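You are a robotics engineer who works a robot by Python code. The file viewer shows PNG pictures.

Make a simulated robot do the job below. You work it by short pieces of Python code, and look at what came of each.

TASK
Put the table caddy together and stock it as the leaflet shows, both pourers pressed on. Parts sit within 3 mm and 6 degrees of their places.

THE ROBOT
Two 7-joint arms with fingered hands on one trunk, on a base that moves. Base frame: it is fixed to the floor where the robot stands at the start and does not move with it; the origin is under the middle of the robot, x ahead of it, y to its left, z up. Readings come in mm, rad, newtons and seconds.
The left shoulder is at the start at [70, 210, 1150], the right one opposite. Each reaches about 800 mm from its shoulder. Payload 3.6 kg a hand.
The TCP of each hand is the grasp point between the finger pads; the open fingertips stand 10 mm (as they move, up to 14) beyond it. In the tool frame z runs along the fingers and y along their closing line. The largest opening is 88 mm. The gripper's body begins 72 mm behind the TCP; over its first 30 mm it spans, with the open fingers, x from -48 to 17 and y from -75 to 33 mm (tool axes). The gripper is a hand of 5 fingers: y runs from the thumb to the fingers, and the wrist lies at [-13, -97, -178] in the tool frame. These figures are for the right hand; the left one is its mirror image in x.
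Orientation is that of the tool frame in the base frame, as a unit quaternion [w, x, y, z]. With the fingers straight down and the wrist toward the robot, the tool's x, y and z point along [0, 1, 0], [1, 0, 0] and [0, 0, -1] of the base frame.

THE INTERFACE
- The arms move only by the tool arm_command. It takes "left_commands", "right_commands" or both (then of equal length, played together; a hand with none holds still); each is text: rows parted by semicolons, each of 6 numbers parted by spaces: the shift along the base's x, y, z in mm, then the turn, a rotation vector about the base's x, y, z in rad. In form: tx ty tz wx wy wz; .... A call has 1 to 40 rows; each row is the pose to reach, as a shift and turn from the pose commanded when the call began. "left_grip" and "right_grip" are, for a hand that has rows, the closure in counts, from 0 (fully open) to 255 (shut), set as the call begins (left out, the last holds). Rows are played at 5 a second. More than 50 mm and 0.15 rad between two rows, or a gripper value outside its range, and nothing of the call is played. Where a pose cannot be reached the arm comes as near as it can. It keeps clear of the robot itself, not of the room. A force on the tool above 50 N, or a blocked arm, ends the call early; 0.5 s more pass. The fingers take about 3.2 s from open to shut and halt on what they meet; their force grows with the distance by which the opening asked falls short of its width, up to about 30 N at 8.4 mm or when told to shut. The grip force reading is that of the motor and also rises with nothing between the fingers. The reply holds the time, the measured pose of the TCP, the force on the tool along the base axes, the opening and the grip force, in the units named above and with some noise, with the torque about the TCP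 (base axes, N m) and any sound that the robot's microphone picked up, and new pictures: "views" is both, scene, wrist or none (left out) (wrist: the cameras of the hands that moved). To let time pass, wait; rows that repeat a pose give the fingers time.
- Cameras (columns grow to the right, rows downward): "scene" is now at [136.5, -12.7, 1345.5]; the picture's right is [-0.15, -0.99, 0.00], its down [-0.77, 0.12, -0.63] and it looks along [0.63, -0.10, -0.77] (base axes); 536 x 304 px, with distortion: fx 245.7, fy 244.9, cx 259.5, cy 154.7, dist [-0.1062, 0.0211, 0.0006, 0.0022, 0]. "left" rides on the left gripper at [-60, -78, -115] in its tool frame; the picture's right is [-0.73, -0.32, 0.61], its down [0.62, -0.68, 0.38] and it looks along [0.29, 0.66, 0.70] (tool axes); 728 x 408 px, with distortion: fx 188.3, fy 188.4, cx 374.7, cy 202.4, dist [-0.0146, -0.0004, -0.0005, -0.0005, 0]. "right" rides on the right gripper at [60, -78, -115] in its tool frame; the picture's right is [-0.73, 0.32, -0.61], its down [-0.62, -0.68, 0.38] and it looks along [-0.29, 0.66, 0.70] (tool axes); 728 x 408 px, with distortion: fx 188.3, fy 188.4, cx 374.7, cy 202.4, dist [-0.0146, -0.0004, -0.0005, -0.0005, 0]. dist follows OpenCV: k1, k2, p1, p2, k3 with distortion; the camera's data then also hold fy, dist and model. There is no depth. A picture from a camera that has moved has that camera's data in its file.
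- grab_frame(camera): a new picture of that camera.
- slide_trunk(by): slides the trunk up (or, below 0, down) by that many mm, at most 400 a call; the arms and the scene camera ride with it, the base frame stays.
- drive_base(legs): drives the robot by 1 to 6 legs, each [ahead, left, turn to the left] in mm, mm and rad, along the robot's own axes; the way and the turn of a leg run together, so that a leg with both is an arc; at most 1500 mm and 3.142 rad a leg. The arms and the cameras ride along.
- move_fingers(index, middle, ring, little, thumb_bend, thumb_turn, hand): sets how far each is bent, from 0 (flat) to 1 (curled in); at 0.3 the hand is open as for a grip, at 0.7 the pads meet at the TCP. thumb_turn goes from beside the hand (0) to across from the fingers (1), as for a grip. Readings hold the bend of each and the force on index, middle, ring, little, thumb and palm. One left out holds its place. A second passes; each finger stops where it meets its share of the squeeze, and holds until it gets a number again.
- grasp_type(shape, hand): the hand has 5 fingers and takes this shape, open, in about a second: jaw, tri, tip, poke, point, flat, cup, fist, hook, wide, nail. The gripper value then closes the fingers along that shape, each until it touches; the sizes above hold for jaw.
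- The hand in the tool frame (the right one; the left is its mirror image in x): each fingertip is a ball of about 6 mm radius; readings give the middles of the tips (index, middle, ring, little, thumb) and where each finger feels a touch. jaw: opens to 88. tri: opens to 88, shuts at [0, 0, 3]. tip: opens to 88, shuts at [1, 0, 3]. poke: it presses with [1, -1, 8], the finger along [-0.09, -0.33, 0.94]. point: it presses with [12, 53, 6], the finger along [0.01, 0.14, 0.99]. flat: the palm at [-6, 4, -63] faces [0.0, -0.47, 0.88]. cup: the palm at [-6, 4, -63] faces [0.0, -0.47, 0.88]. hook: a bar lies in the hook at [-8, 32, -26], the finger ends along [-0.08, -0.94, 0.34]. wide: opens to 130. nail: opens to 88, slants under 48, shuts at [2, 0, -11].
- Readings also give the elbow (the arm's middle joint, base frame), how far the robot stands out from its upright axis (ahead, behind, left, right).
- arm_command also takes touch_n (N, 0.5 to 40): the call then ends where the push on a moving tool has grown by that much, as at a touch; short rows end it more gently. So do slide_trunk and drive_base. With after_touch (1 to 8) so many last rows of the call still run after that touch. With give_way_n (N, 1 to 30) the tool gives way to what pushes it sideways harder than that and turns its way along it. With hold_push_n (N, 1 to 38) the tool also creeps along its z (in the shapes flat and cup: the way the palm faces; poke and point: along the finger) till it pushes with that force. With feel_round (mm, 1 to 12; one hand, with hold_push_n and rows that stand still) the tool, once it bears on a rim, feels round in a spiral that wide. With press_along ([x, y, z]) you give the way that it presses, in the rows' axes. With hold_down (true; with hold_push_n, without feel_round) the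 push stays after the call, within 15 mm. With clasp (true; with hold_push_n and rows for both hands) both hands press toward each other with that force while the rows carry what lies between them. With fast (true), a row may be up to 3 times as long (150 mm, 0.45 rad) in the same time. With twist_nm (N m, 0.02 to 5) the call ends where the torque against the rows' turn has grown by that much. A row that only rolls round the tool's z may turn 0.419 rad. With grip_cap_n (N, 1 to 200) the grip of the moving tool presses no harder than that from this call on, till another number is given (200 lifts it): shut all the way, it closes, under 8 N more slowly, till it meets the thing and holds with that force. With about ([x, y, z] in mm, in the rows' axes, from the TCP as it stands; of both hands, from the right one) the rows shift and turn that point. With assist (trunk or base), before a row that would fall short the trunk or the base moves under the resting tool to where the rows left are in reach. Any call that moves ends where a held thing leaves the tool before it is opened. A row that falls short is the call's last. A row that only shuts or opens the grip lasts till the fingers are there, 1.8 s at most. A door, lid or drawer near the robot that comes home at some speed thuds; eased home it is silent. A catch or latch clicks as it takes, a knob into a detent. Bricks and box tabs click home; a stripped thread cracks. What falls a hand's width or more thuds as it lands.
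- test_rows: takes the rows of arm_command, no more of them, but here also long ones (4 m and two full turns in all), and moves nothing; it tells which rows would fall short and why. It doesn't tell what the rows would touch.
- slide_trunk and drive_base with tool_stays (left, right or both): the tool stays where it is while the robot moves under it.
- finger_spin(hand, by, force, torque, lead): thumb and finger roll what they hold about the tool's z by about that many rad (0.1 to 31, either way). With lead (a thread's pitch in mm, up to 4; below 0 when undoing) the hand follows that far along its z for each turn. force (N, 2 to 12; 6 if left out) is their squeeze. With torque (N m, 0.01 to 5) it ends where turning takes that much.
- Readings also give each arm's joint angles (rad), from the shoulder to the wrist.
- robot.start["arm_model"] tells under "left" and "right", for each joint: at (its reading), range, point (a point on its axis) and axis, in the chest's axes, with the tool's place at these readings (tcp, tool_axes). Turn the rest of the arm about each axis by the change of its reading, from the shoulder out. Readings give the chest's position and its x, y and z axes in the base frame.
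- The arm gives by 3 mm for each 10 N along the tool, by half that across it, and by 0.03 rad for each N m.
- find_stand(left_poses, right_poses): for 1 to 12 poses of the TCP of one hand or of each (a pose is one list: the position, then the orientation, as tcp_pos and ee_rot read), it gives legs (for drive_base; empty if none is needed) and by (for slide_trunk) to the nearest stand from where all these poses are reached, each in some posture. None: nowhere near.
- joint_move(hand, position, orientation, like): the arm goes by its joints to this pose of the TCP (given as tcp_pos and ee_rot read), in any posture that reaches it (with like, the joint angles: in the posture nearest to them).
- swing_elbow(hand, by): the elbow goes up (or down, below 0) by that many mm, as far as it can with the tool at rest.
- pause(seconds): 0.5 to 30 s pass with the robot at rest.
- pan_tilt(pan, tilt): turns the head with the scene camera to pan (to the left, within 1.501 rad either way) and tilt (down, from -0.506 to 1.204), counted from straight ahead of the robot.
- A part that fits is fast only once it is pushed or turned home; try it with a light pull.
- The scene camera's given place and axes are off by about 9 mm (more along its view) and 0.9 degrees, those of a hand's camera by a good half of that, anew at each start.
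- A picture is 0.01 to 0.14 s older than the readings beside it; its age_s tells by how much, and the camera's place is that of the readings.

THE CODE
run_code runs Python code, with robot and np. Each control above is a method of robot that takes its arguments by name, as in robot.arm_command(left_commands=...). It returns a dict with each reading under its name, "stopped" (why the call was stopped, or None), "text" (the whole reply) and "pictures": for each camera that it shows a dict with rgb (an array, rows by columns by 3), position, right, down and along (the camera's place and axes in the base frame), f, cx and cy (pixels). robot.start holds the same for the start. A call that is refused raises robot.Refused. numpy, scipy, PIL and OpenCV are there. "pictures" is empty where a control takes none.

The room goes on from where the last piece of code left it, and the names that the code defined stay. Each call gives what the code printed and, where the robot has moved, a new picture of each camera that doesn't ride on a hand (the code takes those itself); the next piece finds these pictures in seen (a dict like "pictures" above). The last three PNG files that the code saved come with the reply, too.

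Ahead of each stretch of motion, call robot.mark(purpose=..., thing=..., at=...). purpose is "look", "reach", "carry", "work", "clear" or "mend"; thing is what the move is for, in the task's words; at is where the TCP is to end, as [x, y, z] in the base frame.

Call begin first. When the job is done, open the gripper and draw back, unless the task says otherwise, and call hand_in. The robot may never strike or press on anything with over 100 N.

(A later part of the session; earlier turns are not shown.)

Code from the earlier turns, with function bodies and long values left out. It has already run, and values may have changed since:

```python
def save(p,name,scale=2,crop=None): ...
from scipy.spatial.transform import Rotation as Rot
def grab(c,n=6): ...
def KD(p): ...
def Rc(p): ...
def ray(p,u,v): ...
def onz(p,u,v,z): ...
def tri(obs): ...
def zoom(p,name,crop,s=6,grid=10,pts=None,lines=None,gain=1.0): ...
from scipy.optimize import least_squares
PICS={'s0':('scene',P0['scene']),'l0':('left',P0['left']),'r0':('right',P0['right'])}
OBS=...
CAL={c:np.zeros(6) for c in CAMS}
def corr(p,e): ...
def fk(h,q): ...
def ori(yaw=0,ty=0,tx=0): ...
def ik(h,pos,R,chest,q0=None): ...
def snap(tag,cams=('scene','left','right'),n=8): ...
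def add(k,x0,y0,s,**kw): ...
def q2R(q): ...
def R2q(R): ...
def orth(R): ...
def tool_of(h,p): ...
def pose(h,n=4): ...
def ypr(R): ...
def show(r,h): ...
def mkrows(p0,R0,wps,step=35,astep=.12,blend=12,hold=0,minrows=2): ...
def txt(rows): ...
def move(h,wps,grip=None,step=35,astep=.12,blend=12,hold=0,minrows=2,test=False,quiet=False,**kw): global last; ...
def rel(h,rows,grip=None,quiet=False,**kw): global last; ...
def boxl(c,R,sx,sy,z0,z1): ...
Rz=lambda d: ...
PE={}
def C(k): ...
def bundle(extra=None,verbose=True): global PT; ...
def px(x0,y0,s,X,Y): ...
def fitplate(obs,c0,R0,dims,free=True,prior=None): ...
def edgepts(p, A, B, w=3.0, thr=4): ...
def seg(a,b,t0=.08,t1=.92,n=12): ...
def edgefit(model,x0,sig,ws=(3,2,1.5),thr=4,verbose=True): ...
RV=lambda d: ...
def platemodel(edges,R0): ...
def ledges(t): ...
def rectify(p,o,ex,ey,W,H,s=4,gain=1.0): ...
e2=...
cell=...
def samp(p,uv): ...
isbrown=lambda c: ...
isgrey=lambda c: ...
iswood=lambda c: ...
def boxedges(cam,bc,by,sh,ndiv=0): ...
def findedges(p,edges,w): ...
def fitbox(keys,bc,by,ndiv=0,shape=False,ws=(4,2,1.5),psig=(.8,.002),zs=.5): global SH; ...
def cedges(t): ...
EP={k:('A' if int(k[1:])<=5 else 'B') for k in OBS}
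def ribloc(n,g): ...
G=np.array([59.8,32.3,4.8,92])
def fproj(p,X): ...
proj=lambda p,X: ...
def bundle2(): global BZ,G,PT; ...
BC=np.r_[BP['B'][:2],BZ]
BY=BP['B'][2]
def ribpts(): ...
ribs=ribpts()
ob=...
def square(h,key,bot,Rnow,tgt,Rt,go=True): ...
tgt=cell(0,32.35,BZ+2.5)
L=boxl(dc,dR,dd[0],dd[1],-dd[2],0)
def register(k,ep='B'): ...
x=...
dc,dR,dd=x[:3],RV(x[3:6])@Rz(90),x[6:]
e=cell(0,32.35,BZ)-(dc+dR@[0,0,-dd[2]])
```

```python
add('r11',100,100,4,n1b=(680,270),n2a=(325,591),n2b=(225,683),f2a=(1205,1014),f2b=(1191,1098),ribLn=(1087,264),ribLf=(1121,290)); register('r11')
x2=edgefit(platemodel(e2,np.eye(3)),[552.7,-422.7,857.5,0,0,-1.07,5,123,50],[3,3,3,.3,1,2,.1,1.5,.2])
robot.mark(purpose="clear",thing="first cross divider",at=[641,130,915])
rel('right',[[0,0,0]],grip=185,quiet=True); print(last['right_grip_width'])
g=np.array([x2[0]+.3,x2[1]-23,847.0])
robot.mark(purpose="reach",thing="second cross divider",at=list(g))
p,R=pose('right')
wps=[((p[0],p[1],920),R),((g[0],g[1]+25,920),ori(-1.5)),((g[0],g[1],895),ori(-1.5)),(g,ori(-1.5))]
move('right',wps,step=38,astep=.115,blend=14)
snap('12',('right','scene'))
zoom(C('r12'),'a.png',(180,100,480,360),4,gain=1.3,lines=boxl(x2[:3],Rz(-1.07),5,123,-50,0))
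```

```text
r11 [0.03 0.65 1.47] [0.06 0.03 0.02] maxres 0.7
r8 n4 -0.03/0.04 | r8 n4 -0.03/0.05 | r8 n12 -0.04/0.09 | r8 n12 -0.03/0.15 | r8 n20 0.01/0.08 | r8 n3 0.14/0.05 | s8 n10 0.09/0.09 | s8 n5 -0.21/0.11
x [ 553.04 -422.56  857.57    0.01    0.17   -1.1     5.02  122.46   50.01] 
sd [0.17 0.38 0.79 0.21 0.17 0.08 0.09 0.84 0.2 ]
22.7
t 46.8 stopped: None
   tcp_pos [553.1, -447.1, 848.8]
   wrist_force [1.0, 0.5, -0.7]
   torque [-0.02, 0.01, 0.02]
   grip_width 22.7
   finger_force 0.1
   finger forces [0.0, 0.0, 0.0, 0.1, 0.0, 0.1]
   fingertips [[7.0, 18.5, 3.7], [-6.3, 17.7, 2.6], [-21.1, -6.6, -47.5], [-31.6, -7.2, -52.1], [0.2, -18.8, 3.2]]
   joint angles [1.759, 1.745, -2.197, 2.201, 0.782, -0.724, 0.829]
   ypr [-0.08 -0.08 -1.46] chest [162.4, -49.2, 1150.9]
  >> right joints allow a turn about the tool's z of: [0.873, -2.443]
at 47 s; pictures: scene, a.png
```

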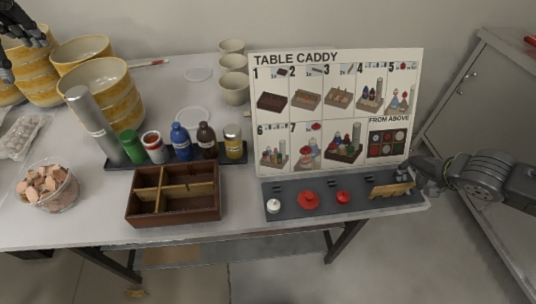

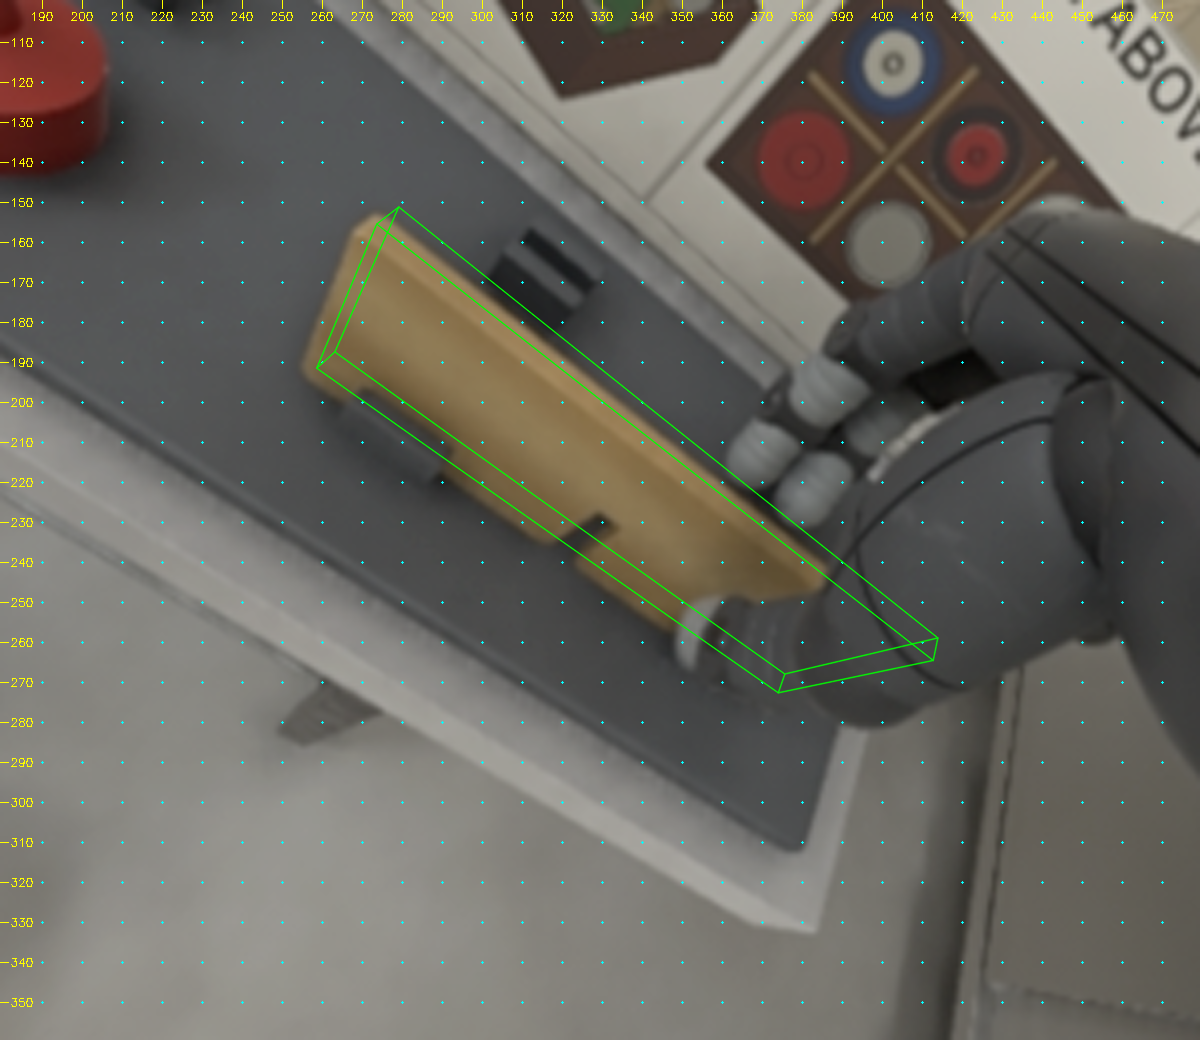

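```python
rel('right',[[-.8,0,0]]*2,grip=255,quiet=True)
if last['right_finger forces'][4]<15: rel('right',[[0,0,0]],grip=255,quiet=True)
show(last,'right')
if last['right_finger forces'][4]>15:
    robot.mark(purpose="carry",thing="second cross divider",at=list(cell(24,-32.3,847)))
    p,R=pose('right'); Re=RV([1.5,1,0])@ori(87.8)
    wps=[((p[0],p[1],925),R),((590,-200,935),ori(48)),(cell(24,-55,935),Re),(cell(24,-31.5,906),Re)]
    move('right',wps,step=36,astep=.11,blend=14)
    snap('13')
    zoom(C('r13'),'a.png',(130,100,440,380),5,gain=2,pts=ribs,grid=0)
    zoom(C('l13'),'b.png',(470,170,690,335),6,gain=1.4,pts=ribs,grid=0); zoom(C('s13'),'c.png',(110,140,240,235),8,gain=1.7,pts=ribs,grid=0)
```

```text
t 48.8 stopped: None
   tcp_pos [554.3, -446.5, 848.3]
   wrist_force [-0.4, 0.5, 0.6]
   torque [0.01, -0.05, -0.05]
   grip_width 0.0
   finger_force 30.0
   finger forces [17.6, 12.3, 0.0, 0.0, 29.5, 0.1]
   fingertips [[8.7, 4.0, 3.7], [-7.3, 4.8, 2.9], [-20.5, -5.7, -52.0], [-29.2, -6.6, -56.8], [0.1, -5.7, 2.4]]
   joint angles [1.759, 1.745, -2.199, 2.201, 0.778, -0.723, 0.831]
   ypr [ 0.   -0.16 -1.62] chest [162.6, -49.1, 1150.9]
  >> right_touch: [[8.4, 2.4, 4.2], [-8.0, 1.8, 2.4], -, -, [-0.3, -3.1, 2.0]]
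  >> right joints allow a turn about the tool's z of: [0.873, -2.443]
t 53.9 stopped: None
   tcp_pos [645.4, 65.0, 904.0]
   wrist_force [0.5, -0.1, 0.6]
   torque [-0.04, -0.01, 0.0]
   grip_width 0.0
   finger_force 29.5
   finger forces [16.3, 13.9, 0.2, 0.0, 30.1, 0.1]
   fingertips [[6.7, 3.8, 4.5], [-7.3, 4.8, 2.9], [-20.6, -2.9, -54.4], [-31.5, -4.5, -59.7], [-1.6, -6.5, 2.0]]
   joint angles [1.532, 0.225, -1.751, 1.471, 1.829, -0.747, -0.424]
   ypr [ 0.83 -1.59 88.04] chest [164.2, -48.0, 1152.6]
  >> right_touch: [[7.4, 1.3, 2.5], [-7.8, 1.8, 2.0], -, -, [-1.3, -2.5, 1.9]]
  >> right joints allow a turn about the tool's z of: [0.349, -0.873]
at 54 s; pictures: scene, a.png, b.png, c.png
```

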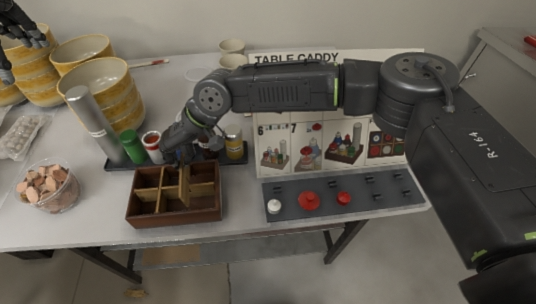

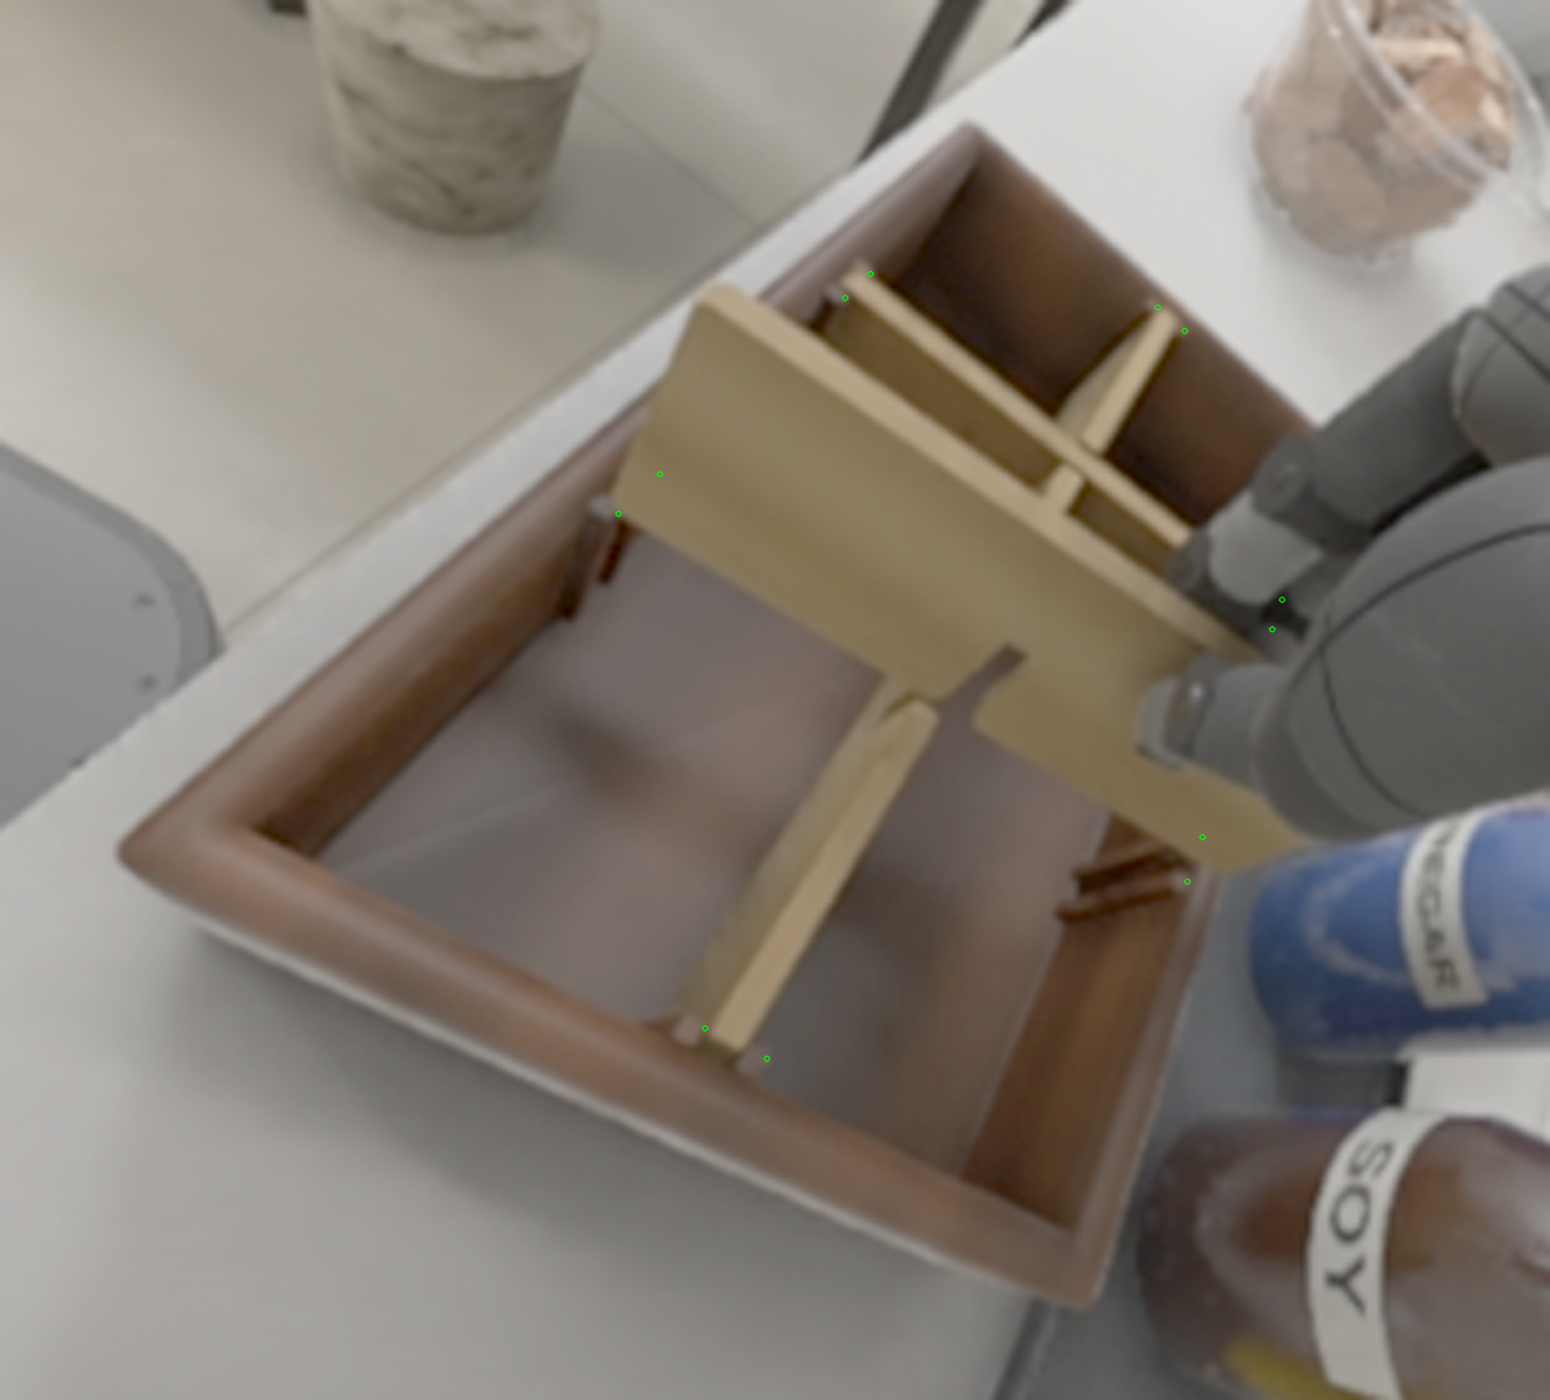

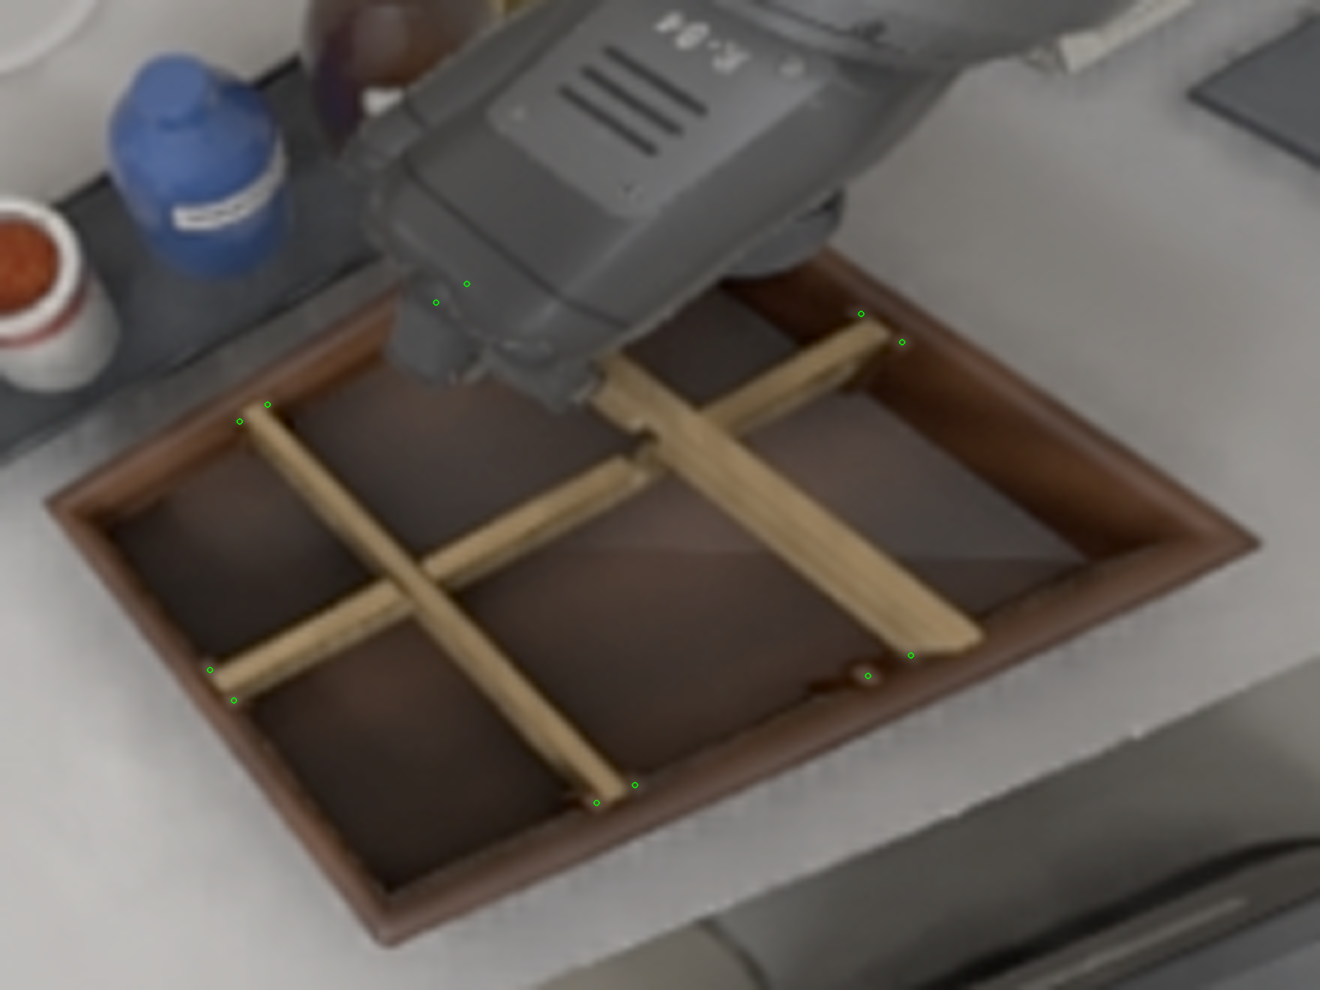

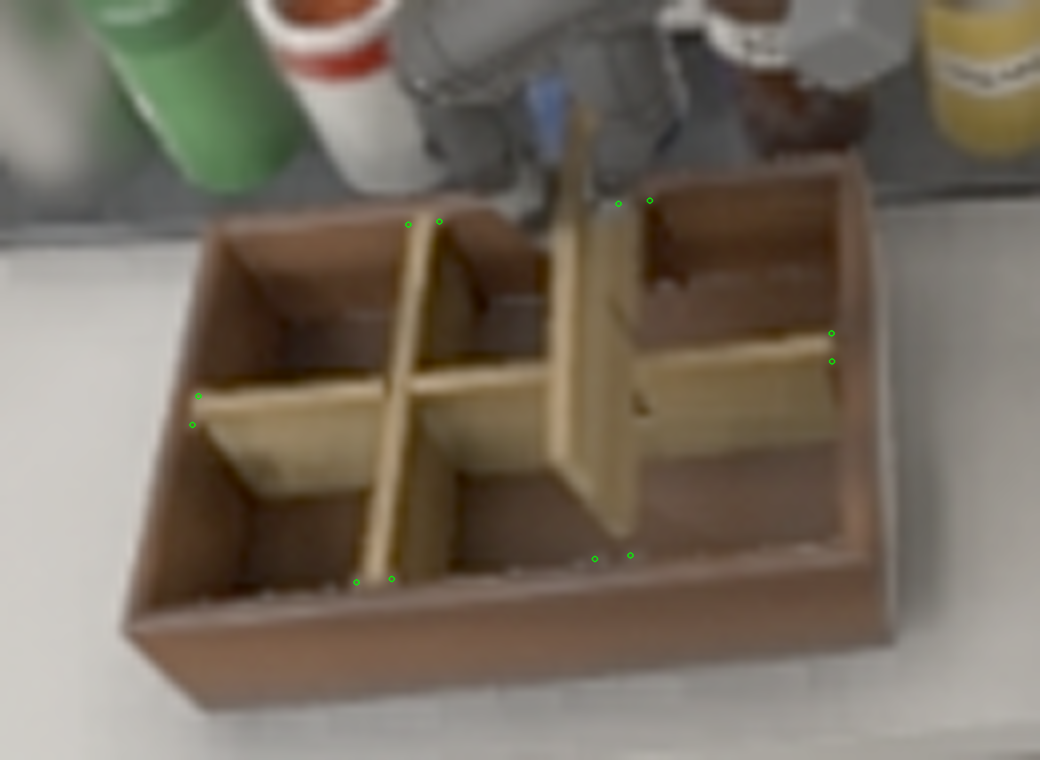

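```python
add('r13',130,100,5,n1a=(860,269),n1b=(834,295),n2b=(602,507),f2b=(1178,882),ribRn=(689,1029),ribRf=(753,1062),ribLf=(1179,330)); register('r13')
add('l13',470,170,6,n1a=(596,801),n2a=(867,675),ribLf=(209,668),ribLn=(234,701),ribRn=(902,344)); register('l13')
ob=[('r13',(1,1,0),px(130,100,5,725,279)),('r13',(-1,1,0),px(130,100,5,697,300)),('r13',(-1,1,-1),px(130,100,5,609,513)),('r13',(-1,-1,-1),px(130,100,5,1222,880)),('r13',(-1,0,-.5),px(130,100,5,1020,650)),
('l13',(-1,1,0),px(470,170,6,987,636)),('l13',(1,1,-1),px(470,170,6,908,655)),('s13',(1,1,0),px(110,140,8,548,462)),('s13',(-1,1,-1),px(110,140,8,632,537))]
dc,dR,dd=fitplate(ob,[622,65,916],Rz(90),[5,122.8,50.2])
def cedges2(t): return [e for e in cedges(t) if e[0][0]!='s']+[('l'+t,(1,1,0),(1,1,-1),.2,.8,5),('s'+t,(1,1,0),(1,1,-1),.2,.8,4),('s'+t,(1,1,0),(1,-1,0),.3,.55,4)]
x=edgefit(platemodel(cedges2('13'),Rz(90)),list(dc)+list(np.degrees(Rot.from_matrix(dR@Rz(-90)).as_rotvec()))+[5,122.8,50.2],[3,3,3,4,3,3,.1,.3,.3],ws=(2,1.5,1.5),thr=2.5)
dc,dR,dd=x[:3],RV(x[3:6])@Rz(90),x[6:]
for sy in (1,-1): print('bottom end',dc+dR@[0,sy*dd[1]/2,-dd[2]],cell(-sy*61.4,-32.3,BZ))
L=boxl(dc,dR,dd[0],dd[1],-dd[2],0)
zoom(C('r13'),'a.png',(230,140,420,320),6,gain=2,pts=ribs,lines=L,grid=0)
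zoom(C('l13'),'b.png',(470,170,690,335),6,gain=1.4,pts=ribs,lines=L,grid=0)
```

```text
r13 [1.13 0.5  1.21] [ 0.03  0.12 -0.03] maxres 0.63
l13 [-0.2  -0.04 -0.2 ] [-0.02 -0.01 -0.03] maxres 0.31
top centre [620.08  66.91 913.28] rot [-7.   -1.3   1.11] dims [  5.1 121.3  49.4] 
 res [-0.7 -0.2 -0.2 -0.4 -0.5 -0.5  0.1 -0.5 -0.2  0.9 -1.  -0.2 -0.8 -0.8 -0.3 -1.1  0.5 -0.3  0.2 -0.3 -0.2] 
 sd [0.384 0.372 0.454 0.009 0.005 0.005 0.232 0.714 0.681]
r13 n14 0.01/0.50 | r13 n12 -0.03/0.16 | r13 n12 0.05/0.64 | r13 n4 0.05/0.06 | r13 n16 0.02/0.14 | l13 n12 -0.06/0.05 | l13 n12 0.05/0.05 | l13 n5 0.08/0.01 | s13 n4 -0.05/0.06 | s13 n4 0.10/0.21
x [620.74  66.79 913.97  -5.97  -0.95   1.18   5.08 122.91  50.35] 
sd [0.22 0.13 0.2  0.18 0.22 0.14 0.11 0.27 0.26]
bottom end [560.1873472   60.25319599 862.95779403] [557.66106426  65.19153323 855.65545273]
bottom end [683.05096882  62.87617458 864.85311351] [680.45319362  63.80122124 855.65545273]
at 54 s; pictures: a.png, b.png
```

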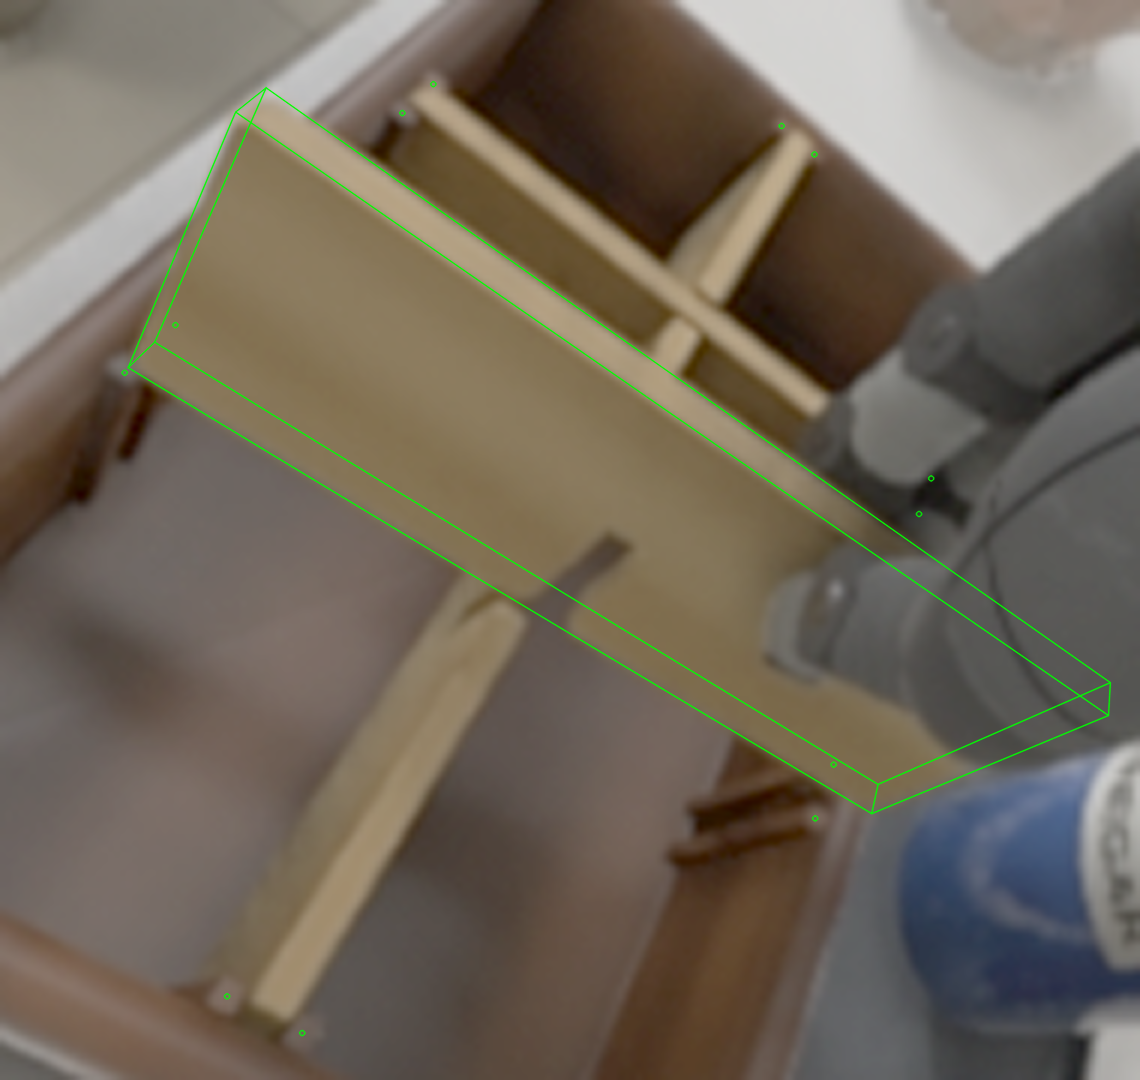

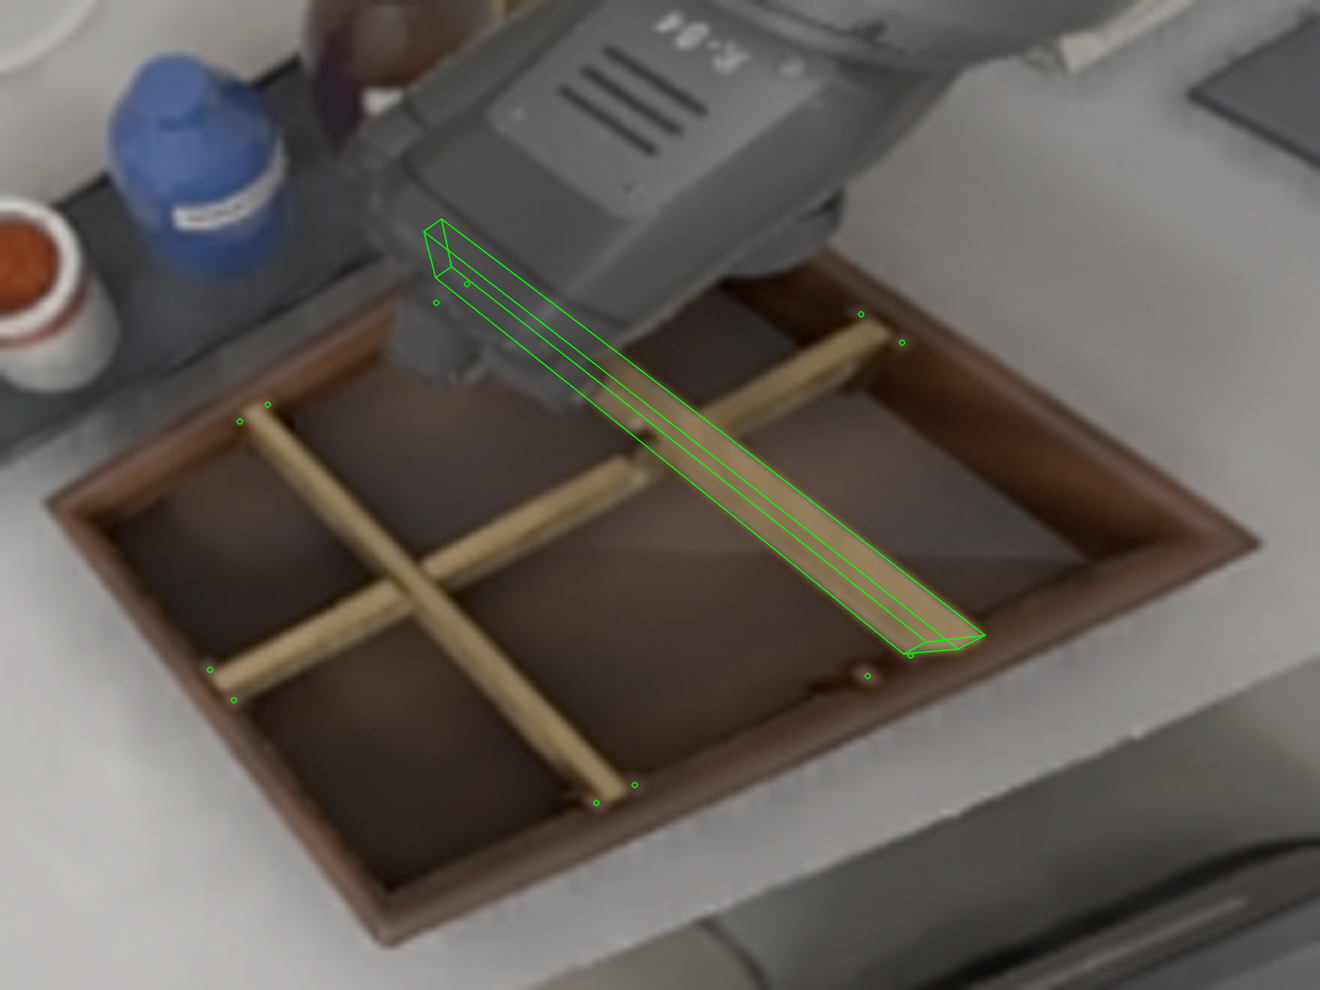

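```python
tgt=cell(0,-32.35,BZ+2.5)
square('right','r13',dc+dR@[0,0,-dd[2]],dR,tgt,Rz(90+BY))
snap('14')
OBS['l14']=dict(OBS['l13']); register('l14')
x=edgefit(platemodel(cedges2('14'),Rz(90)),list(tgt+[0,0,50.2])+[0,0,BY,5,122.8,50.2],[3,3,3,3,3,3,.1,.3,.3],ws=(2,1.5,1.5),thr=2.5)
dc,dR,dd=x[:3],RV(x[3:6])@Rz(90),x[6:]
for sy in (1,-1): print('bottom end',dc+dR@[0,sy*dd[1]/2,-dd[2]],cell(-sy*61.4,-32.3,BZ))
L=boxl(dc,dR,dd[0],dd[1],-dd[2],0)
zoom(C('r14'),'a.png',(130,100,440,380),5,gain=2,pts=ribs,lines=L,grid=0)
zoom(C('l14'),'b.png',(470,170,690,335),6,gain=1.4,lines=L,pts=ribs,grid=0)
```

```text
shift [-1.9  -1.98 -6.03] [ 5.97  0.91 -1.82]
l14 [-0.11 -0.13 -0.23] [-0.01  0.   -0.04] maxres 0.3
r14 n14 0.01/0.14 | r14 n12 -0.02/0.14 | r14 n10 -0.12/0.44 | r14 n4 0.12/0.26 | r14 n16 0.05/0.14 | l14 n12 0.02/0.04 | l14 n12 0.10/0.04 | l14 n5 -0.61/0.06 | s14 n4 0.02/0.04 | s14 n4 0.10/0.17
x [617.62  63.75 908.69  -0.28  -0.03  -0.01   5.07 122.96  50.4 ] 
sd [0.23 0.14 0.19 0.18 0.22 0.15 0.11 0.3  0.26]
bottom end [556.16620677  63.5154049  858.25874909] [557.66106426  65.19153323 855.65545273]
bottom end [679.12853757  63.49694215 858.33332442] [680.45319362  63.80122124 855.65545273]
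at 55 s; pictures: scene, a.png, b.png
```

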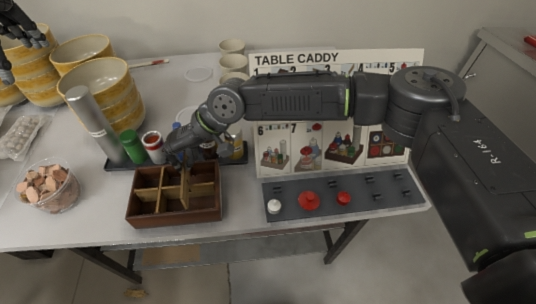

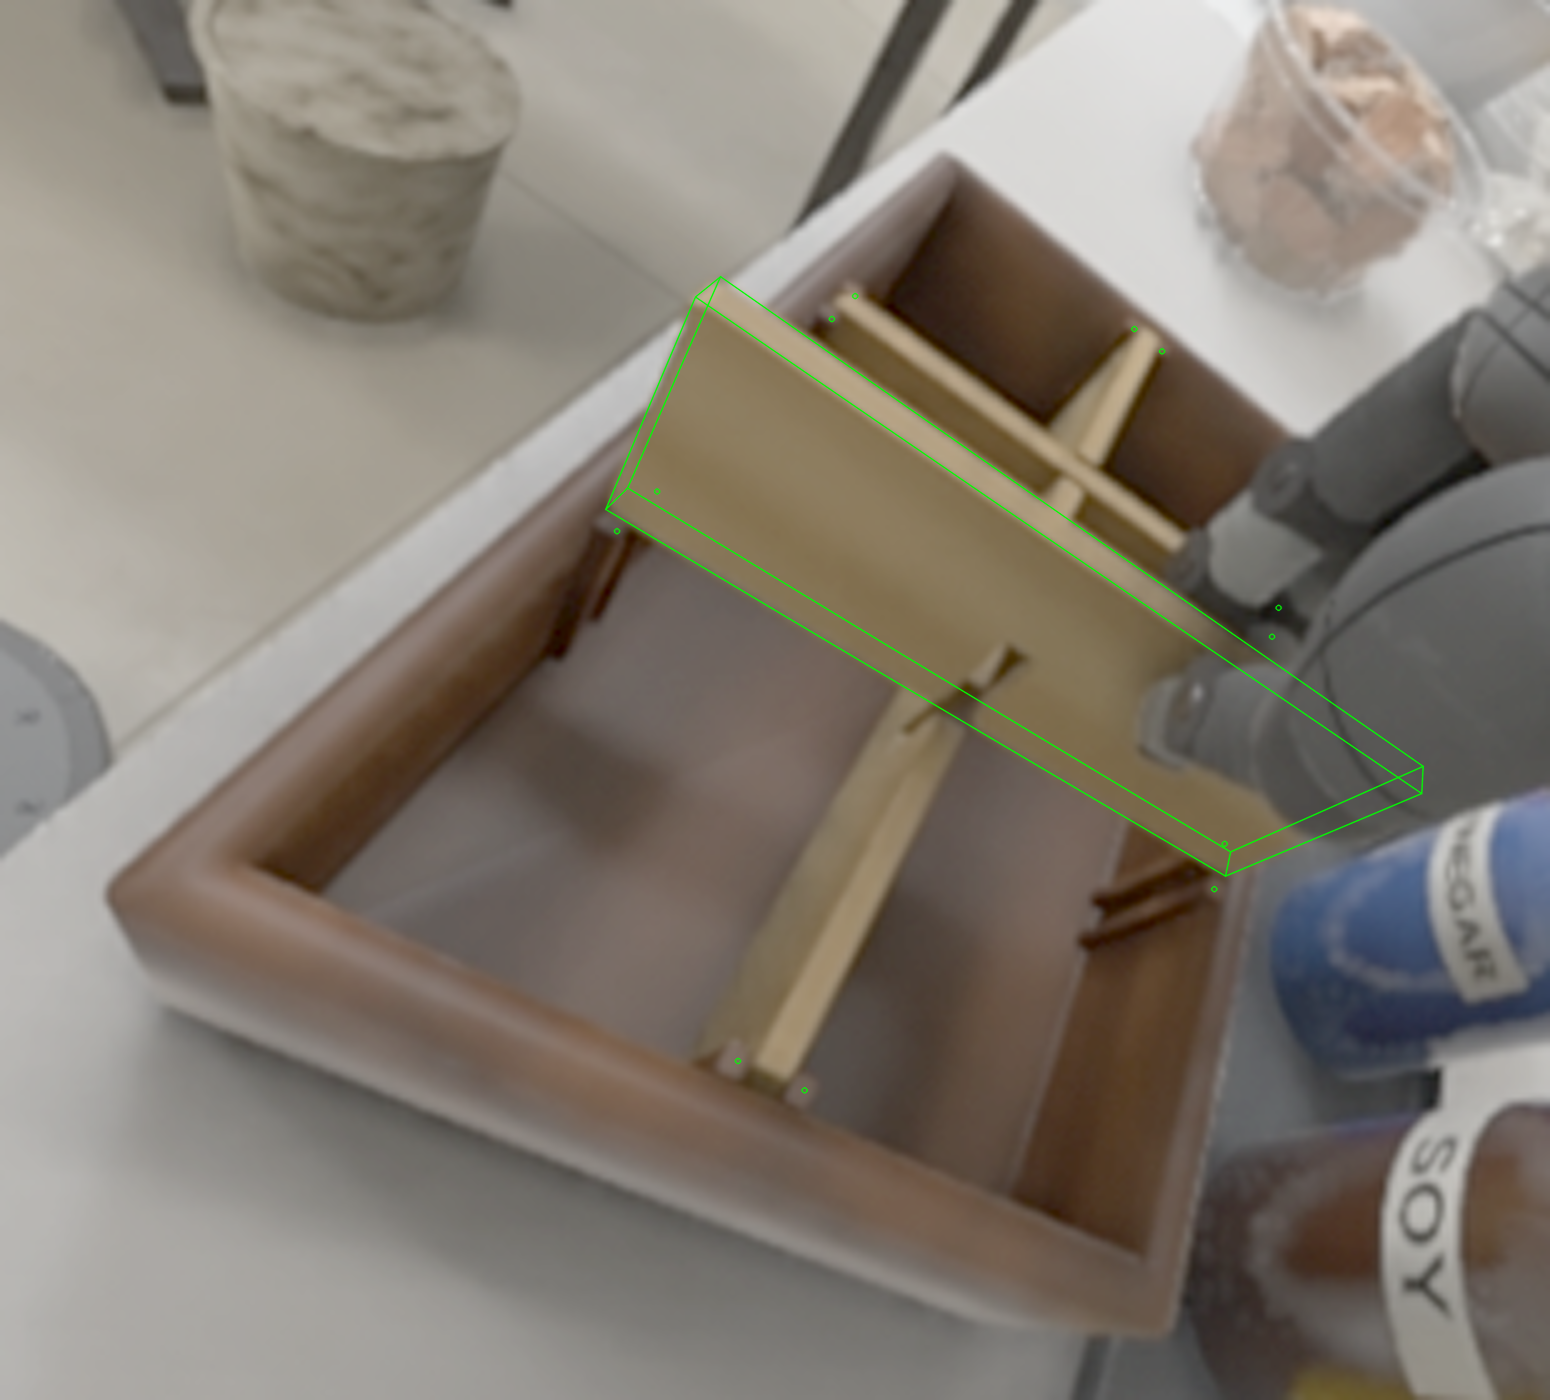

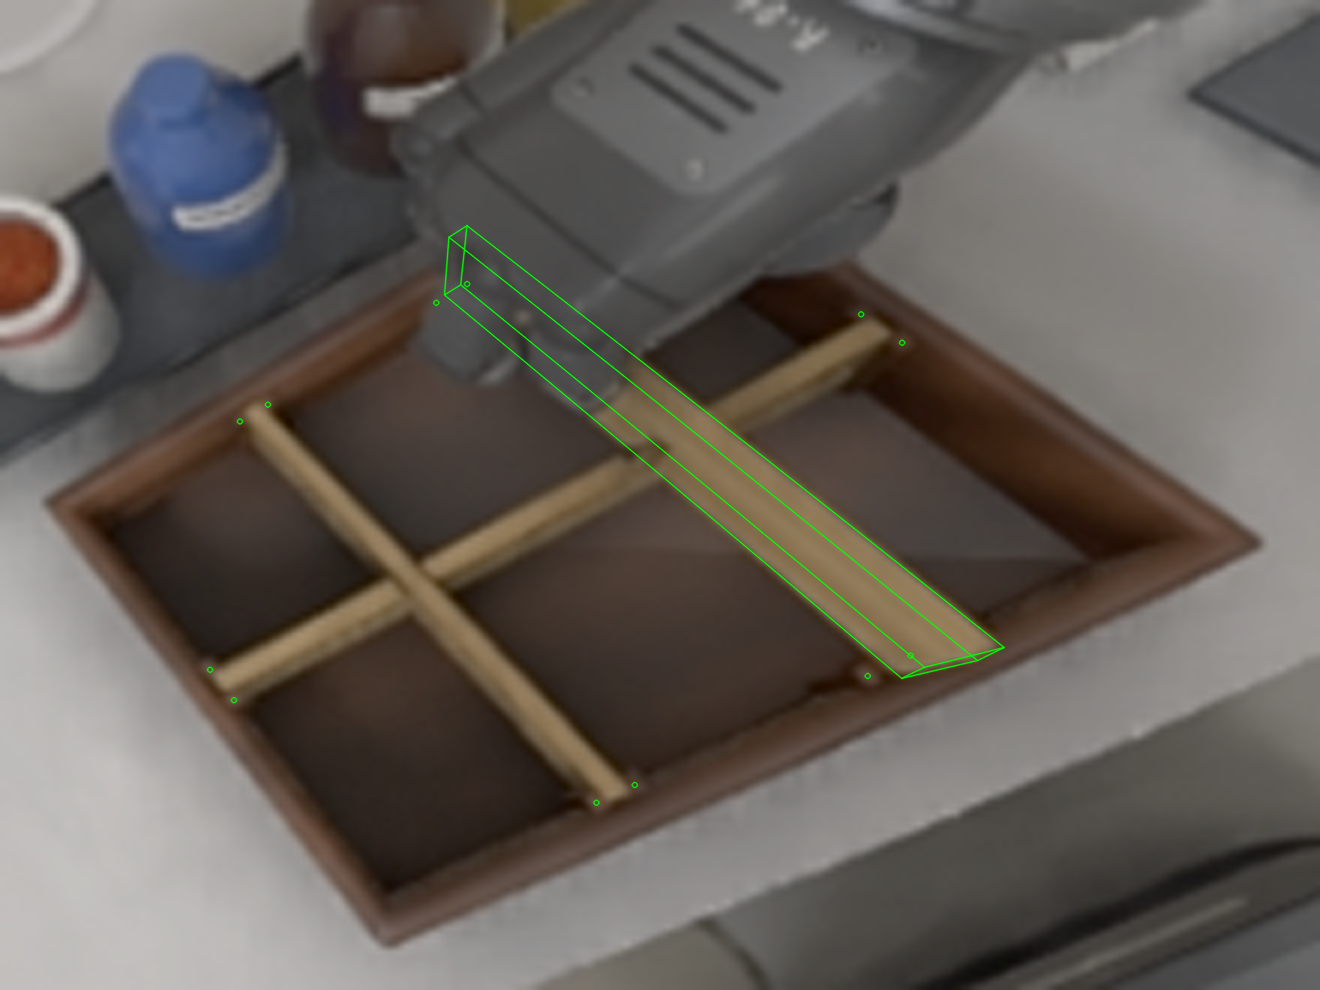

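```python
add('r14',130,100,5,n1a=(851,292),n1b=(827,315),n2b=(608,524),f2b=(1211,887),ribRn=(730,1059),ribRf=(799,1091),ribLf=(1160,350)); register('r14')
x=edgefit(platemodel(cedges2('14'),Rz(90)),list(tgt+[0,0,50.2])+[0,0,BY,5,122.8,50.2],[3,3,3,3,3,3,.1,.3,.3],ws=(2,1.5,1.5),thr=2.5)
dc,dR,dd=x[:3],RV(x[3:6])@Rz(90),x[6:]
sh,w=square('right','r14',dc+dR@[0,0,-dd[2]],dR,tgt,Rz(90+BY),go=False)
if np.abs(sh[:2]).max()<2:
    rel('right',[[sh[0],sh[1],-z,*w] for z in (.3,2,4,7,11,16,21,26,31,36,41,45,48,51,53,55,57)],touch_n=6)
    snap('15')
    zoom(C('r15'),'a.png',(60,100,500,408),4,gain=2,grid=0)
    zoom(C('l15'),'b.png',(470,170,690,335),6,gain=1.4,grid=0)
```

```text
r14 [0.28 0.7  0.89] [ 0.03  0.05 -0.02] maxres 0.51
r14 n14 -0.01/0.13 | r14 n12 -0.01/0.14 | r14 n11 0.09/0.60 | r14 n4 0.05/0.26 | r14 n16 0.05/0.16 | l14 n12 -0.06/0.04 | l14 n12 0.01/0.06 | l14 n5 0.11/0.09 | s14 n4 -0.17/0.03 | s14 n4 0.09/0.16
x [618.49  63.76 908.4   -0.16  -0.01   0.01   5.05 122.86  50.31] 
sd [0.22 0.14 0.18 0.17 0.23 0.15 0.1  0.26 0.23]
shift [0.56 0.45 0.06] [ 0.16  0.01 -0.66]
t 57.0 stopped: stopped in row 9 (right hand): the force on the tool changed by as much as was asked; the commanded pose now lies on the row's line, as far along as the tool got
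   tcp_pos [641.9, 62.8, 880.5]
   wrist_force [3.1, -0.5, 1.2]
   torque [0.04, 0.08, -0.04]
   grip_width 0.0
   finger_force 30.2
   finger forces [18.1, 11.6, 0.0, 0.0, 30.1, 0.0]
   fingertips [[6.7, 3.8, 4.5], [-7.3, 4.8, 2.9], [-20.6, -2.9, -54.4], [-31.5, -4.5, -59.7], [-1.6, -6.5, 2.0]]
   joint angles [1.436, 0.284, -1.728, 1.503, 1.799, -0.642, -0.438]
   ypr [ 2.49 -7.36 85.24] chest [164.7, -48.2, 1152.6]
  >> right_touch: [[6.8, 0.9, 3.0], [-8.0, 1.9, 2.9], -, -, [-0.8, -3.2, 1.7]]
  >> right joints allow a turn about the tool's z of: [0.175, -1.047]
  >> stopped in row 9 (right hand): the force on the tool changed by as much as was asked; the commanded pose now lies on the row's line, as far along as the tool got
at 57 s; pictures: scene, a.png, b.png
```

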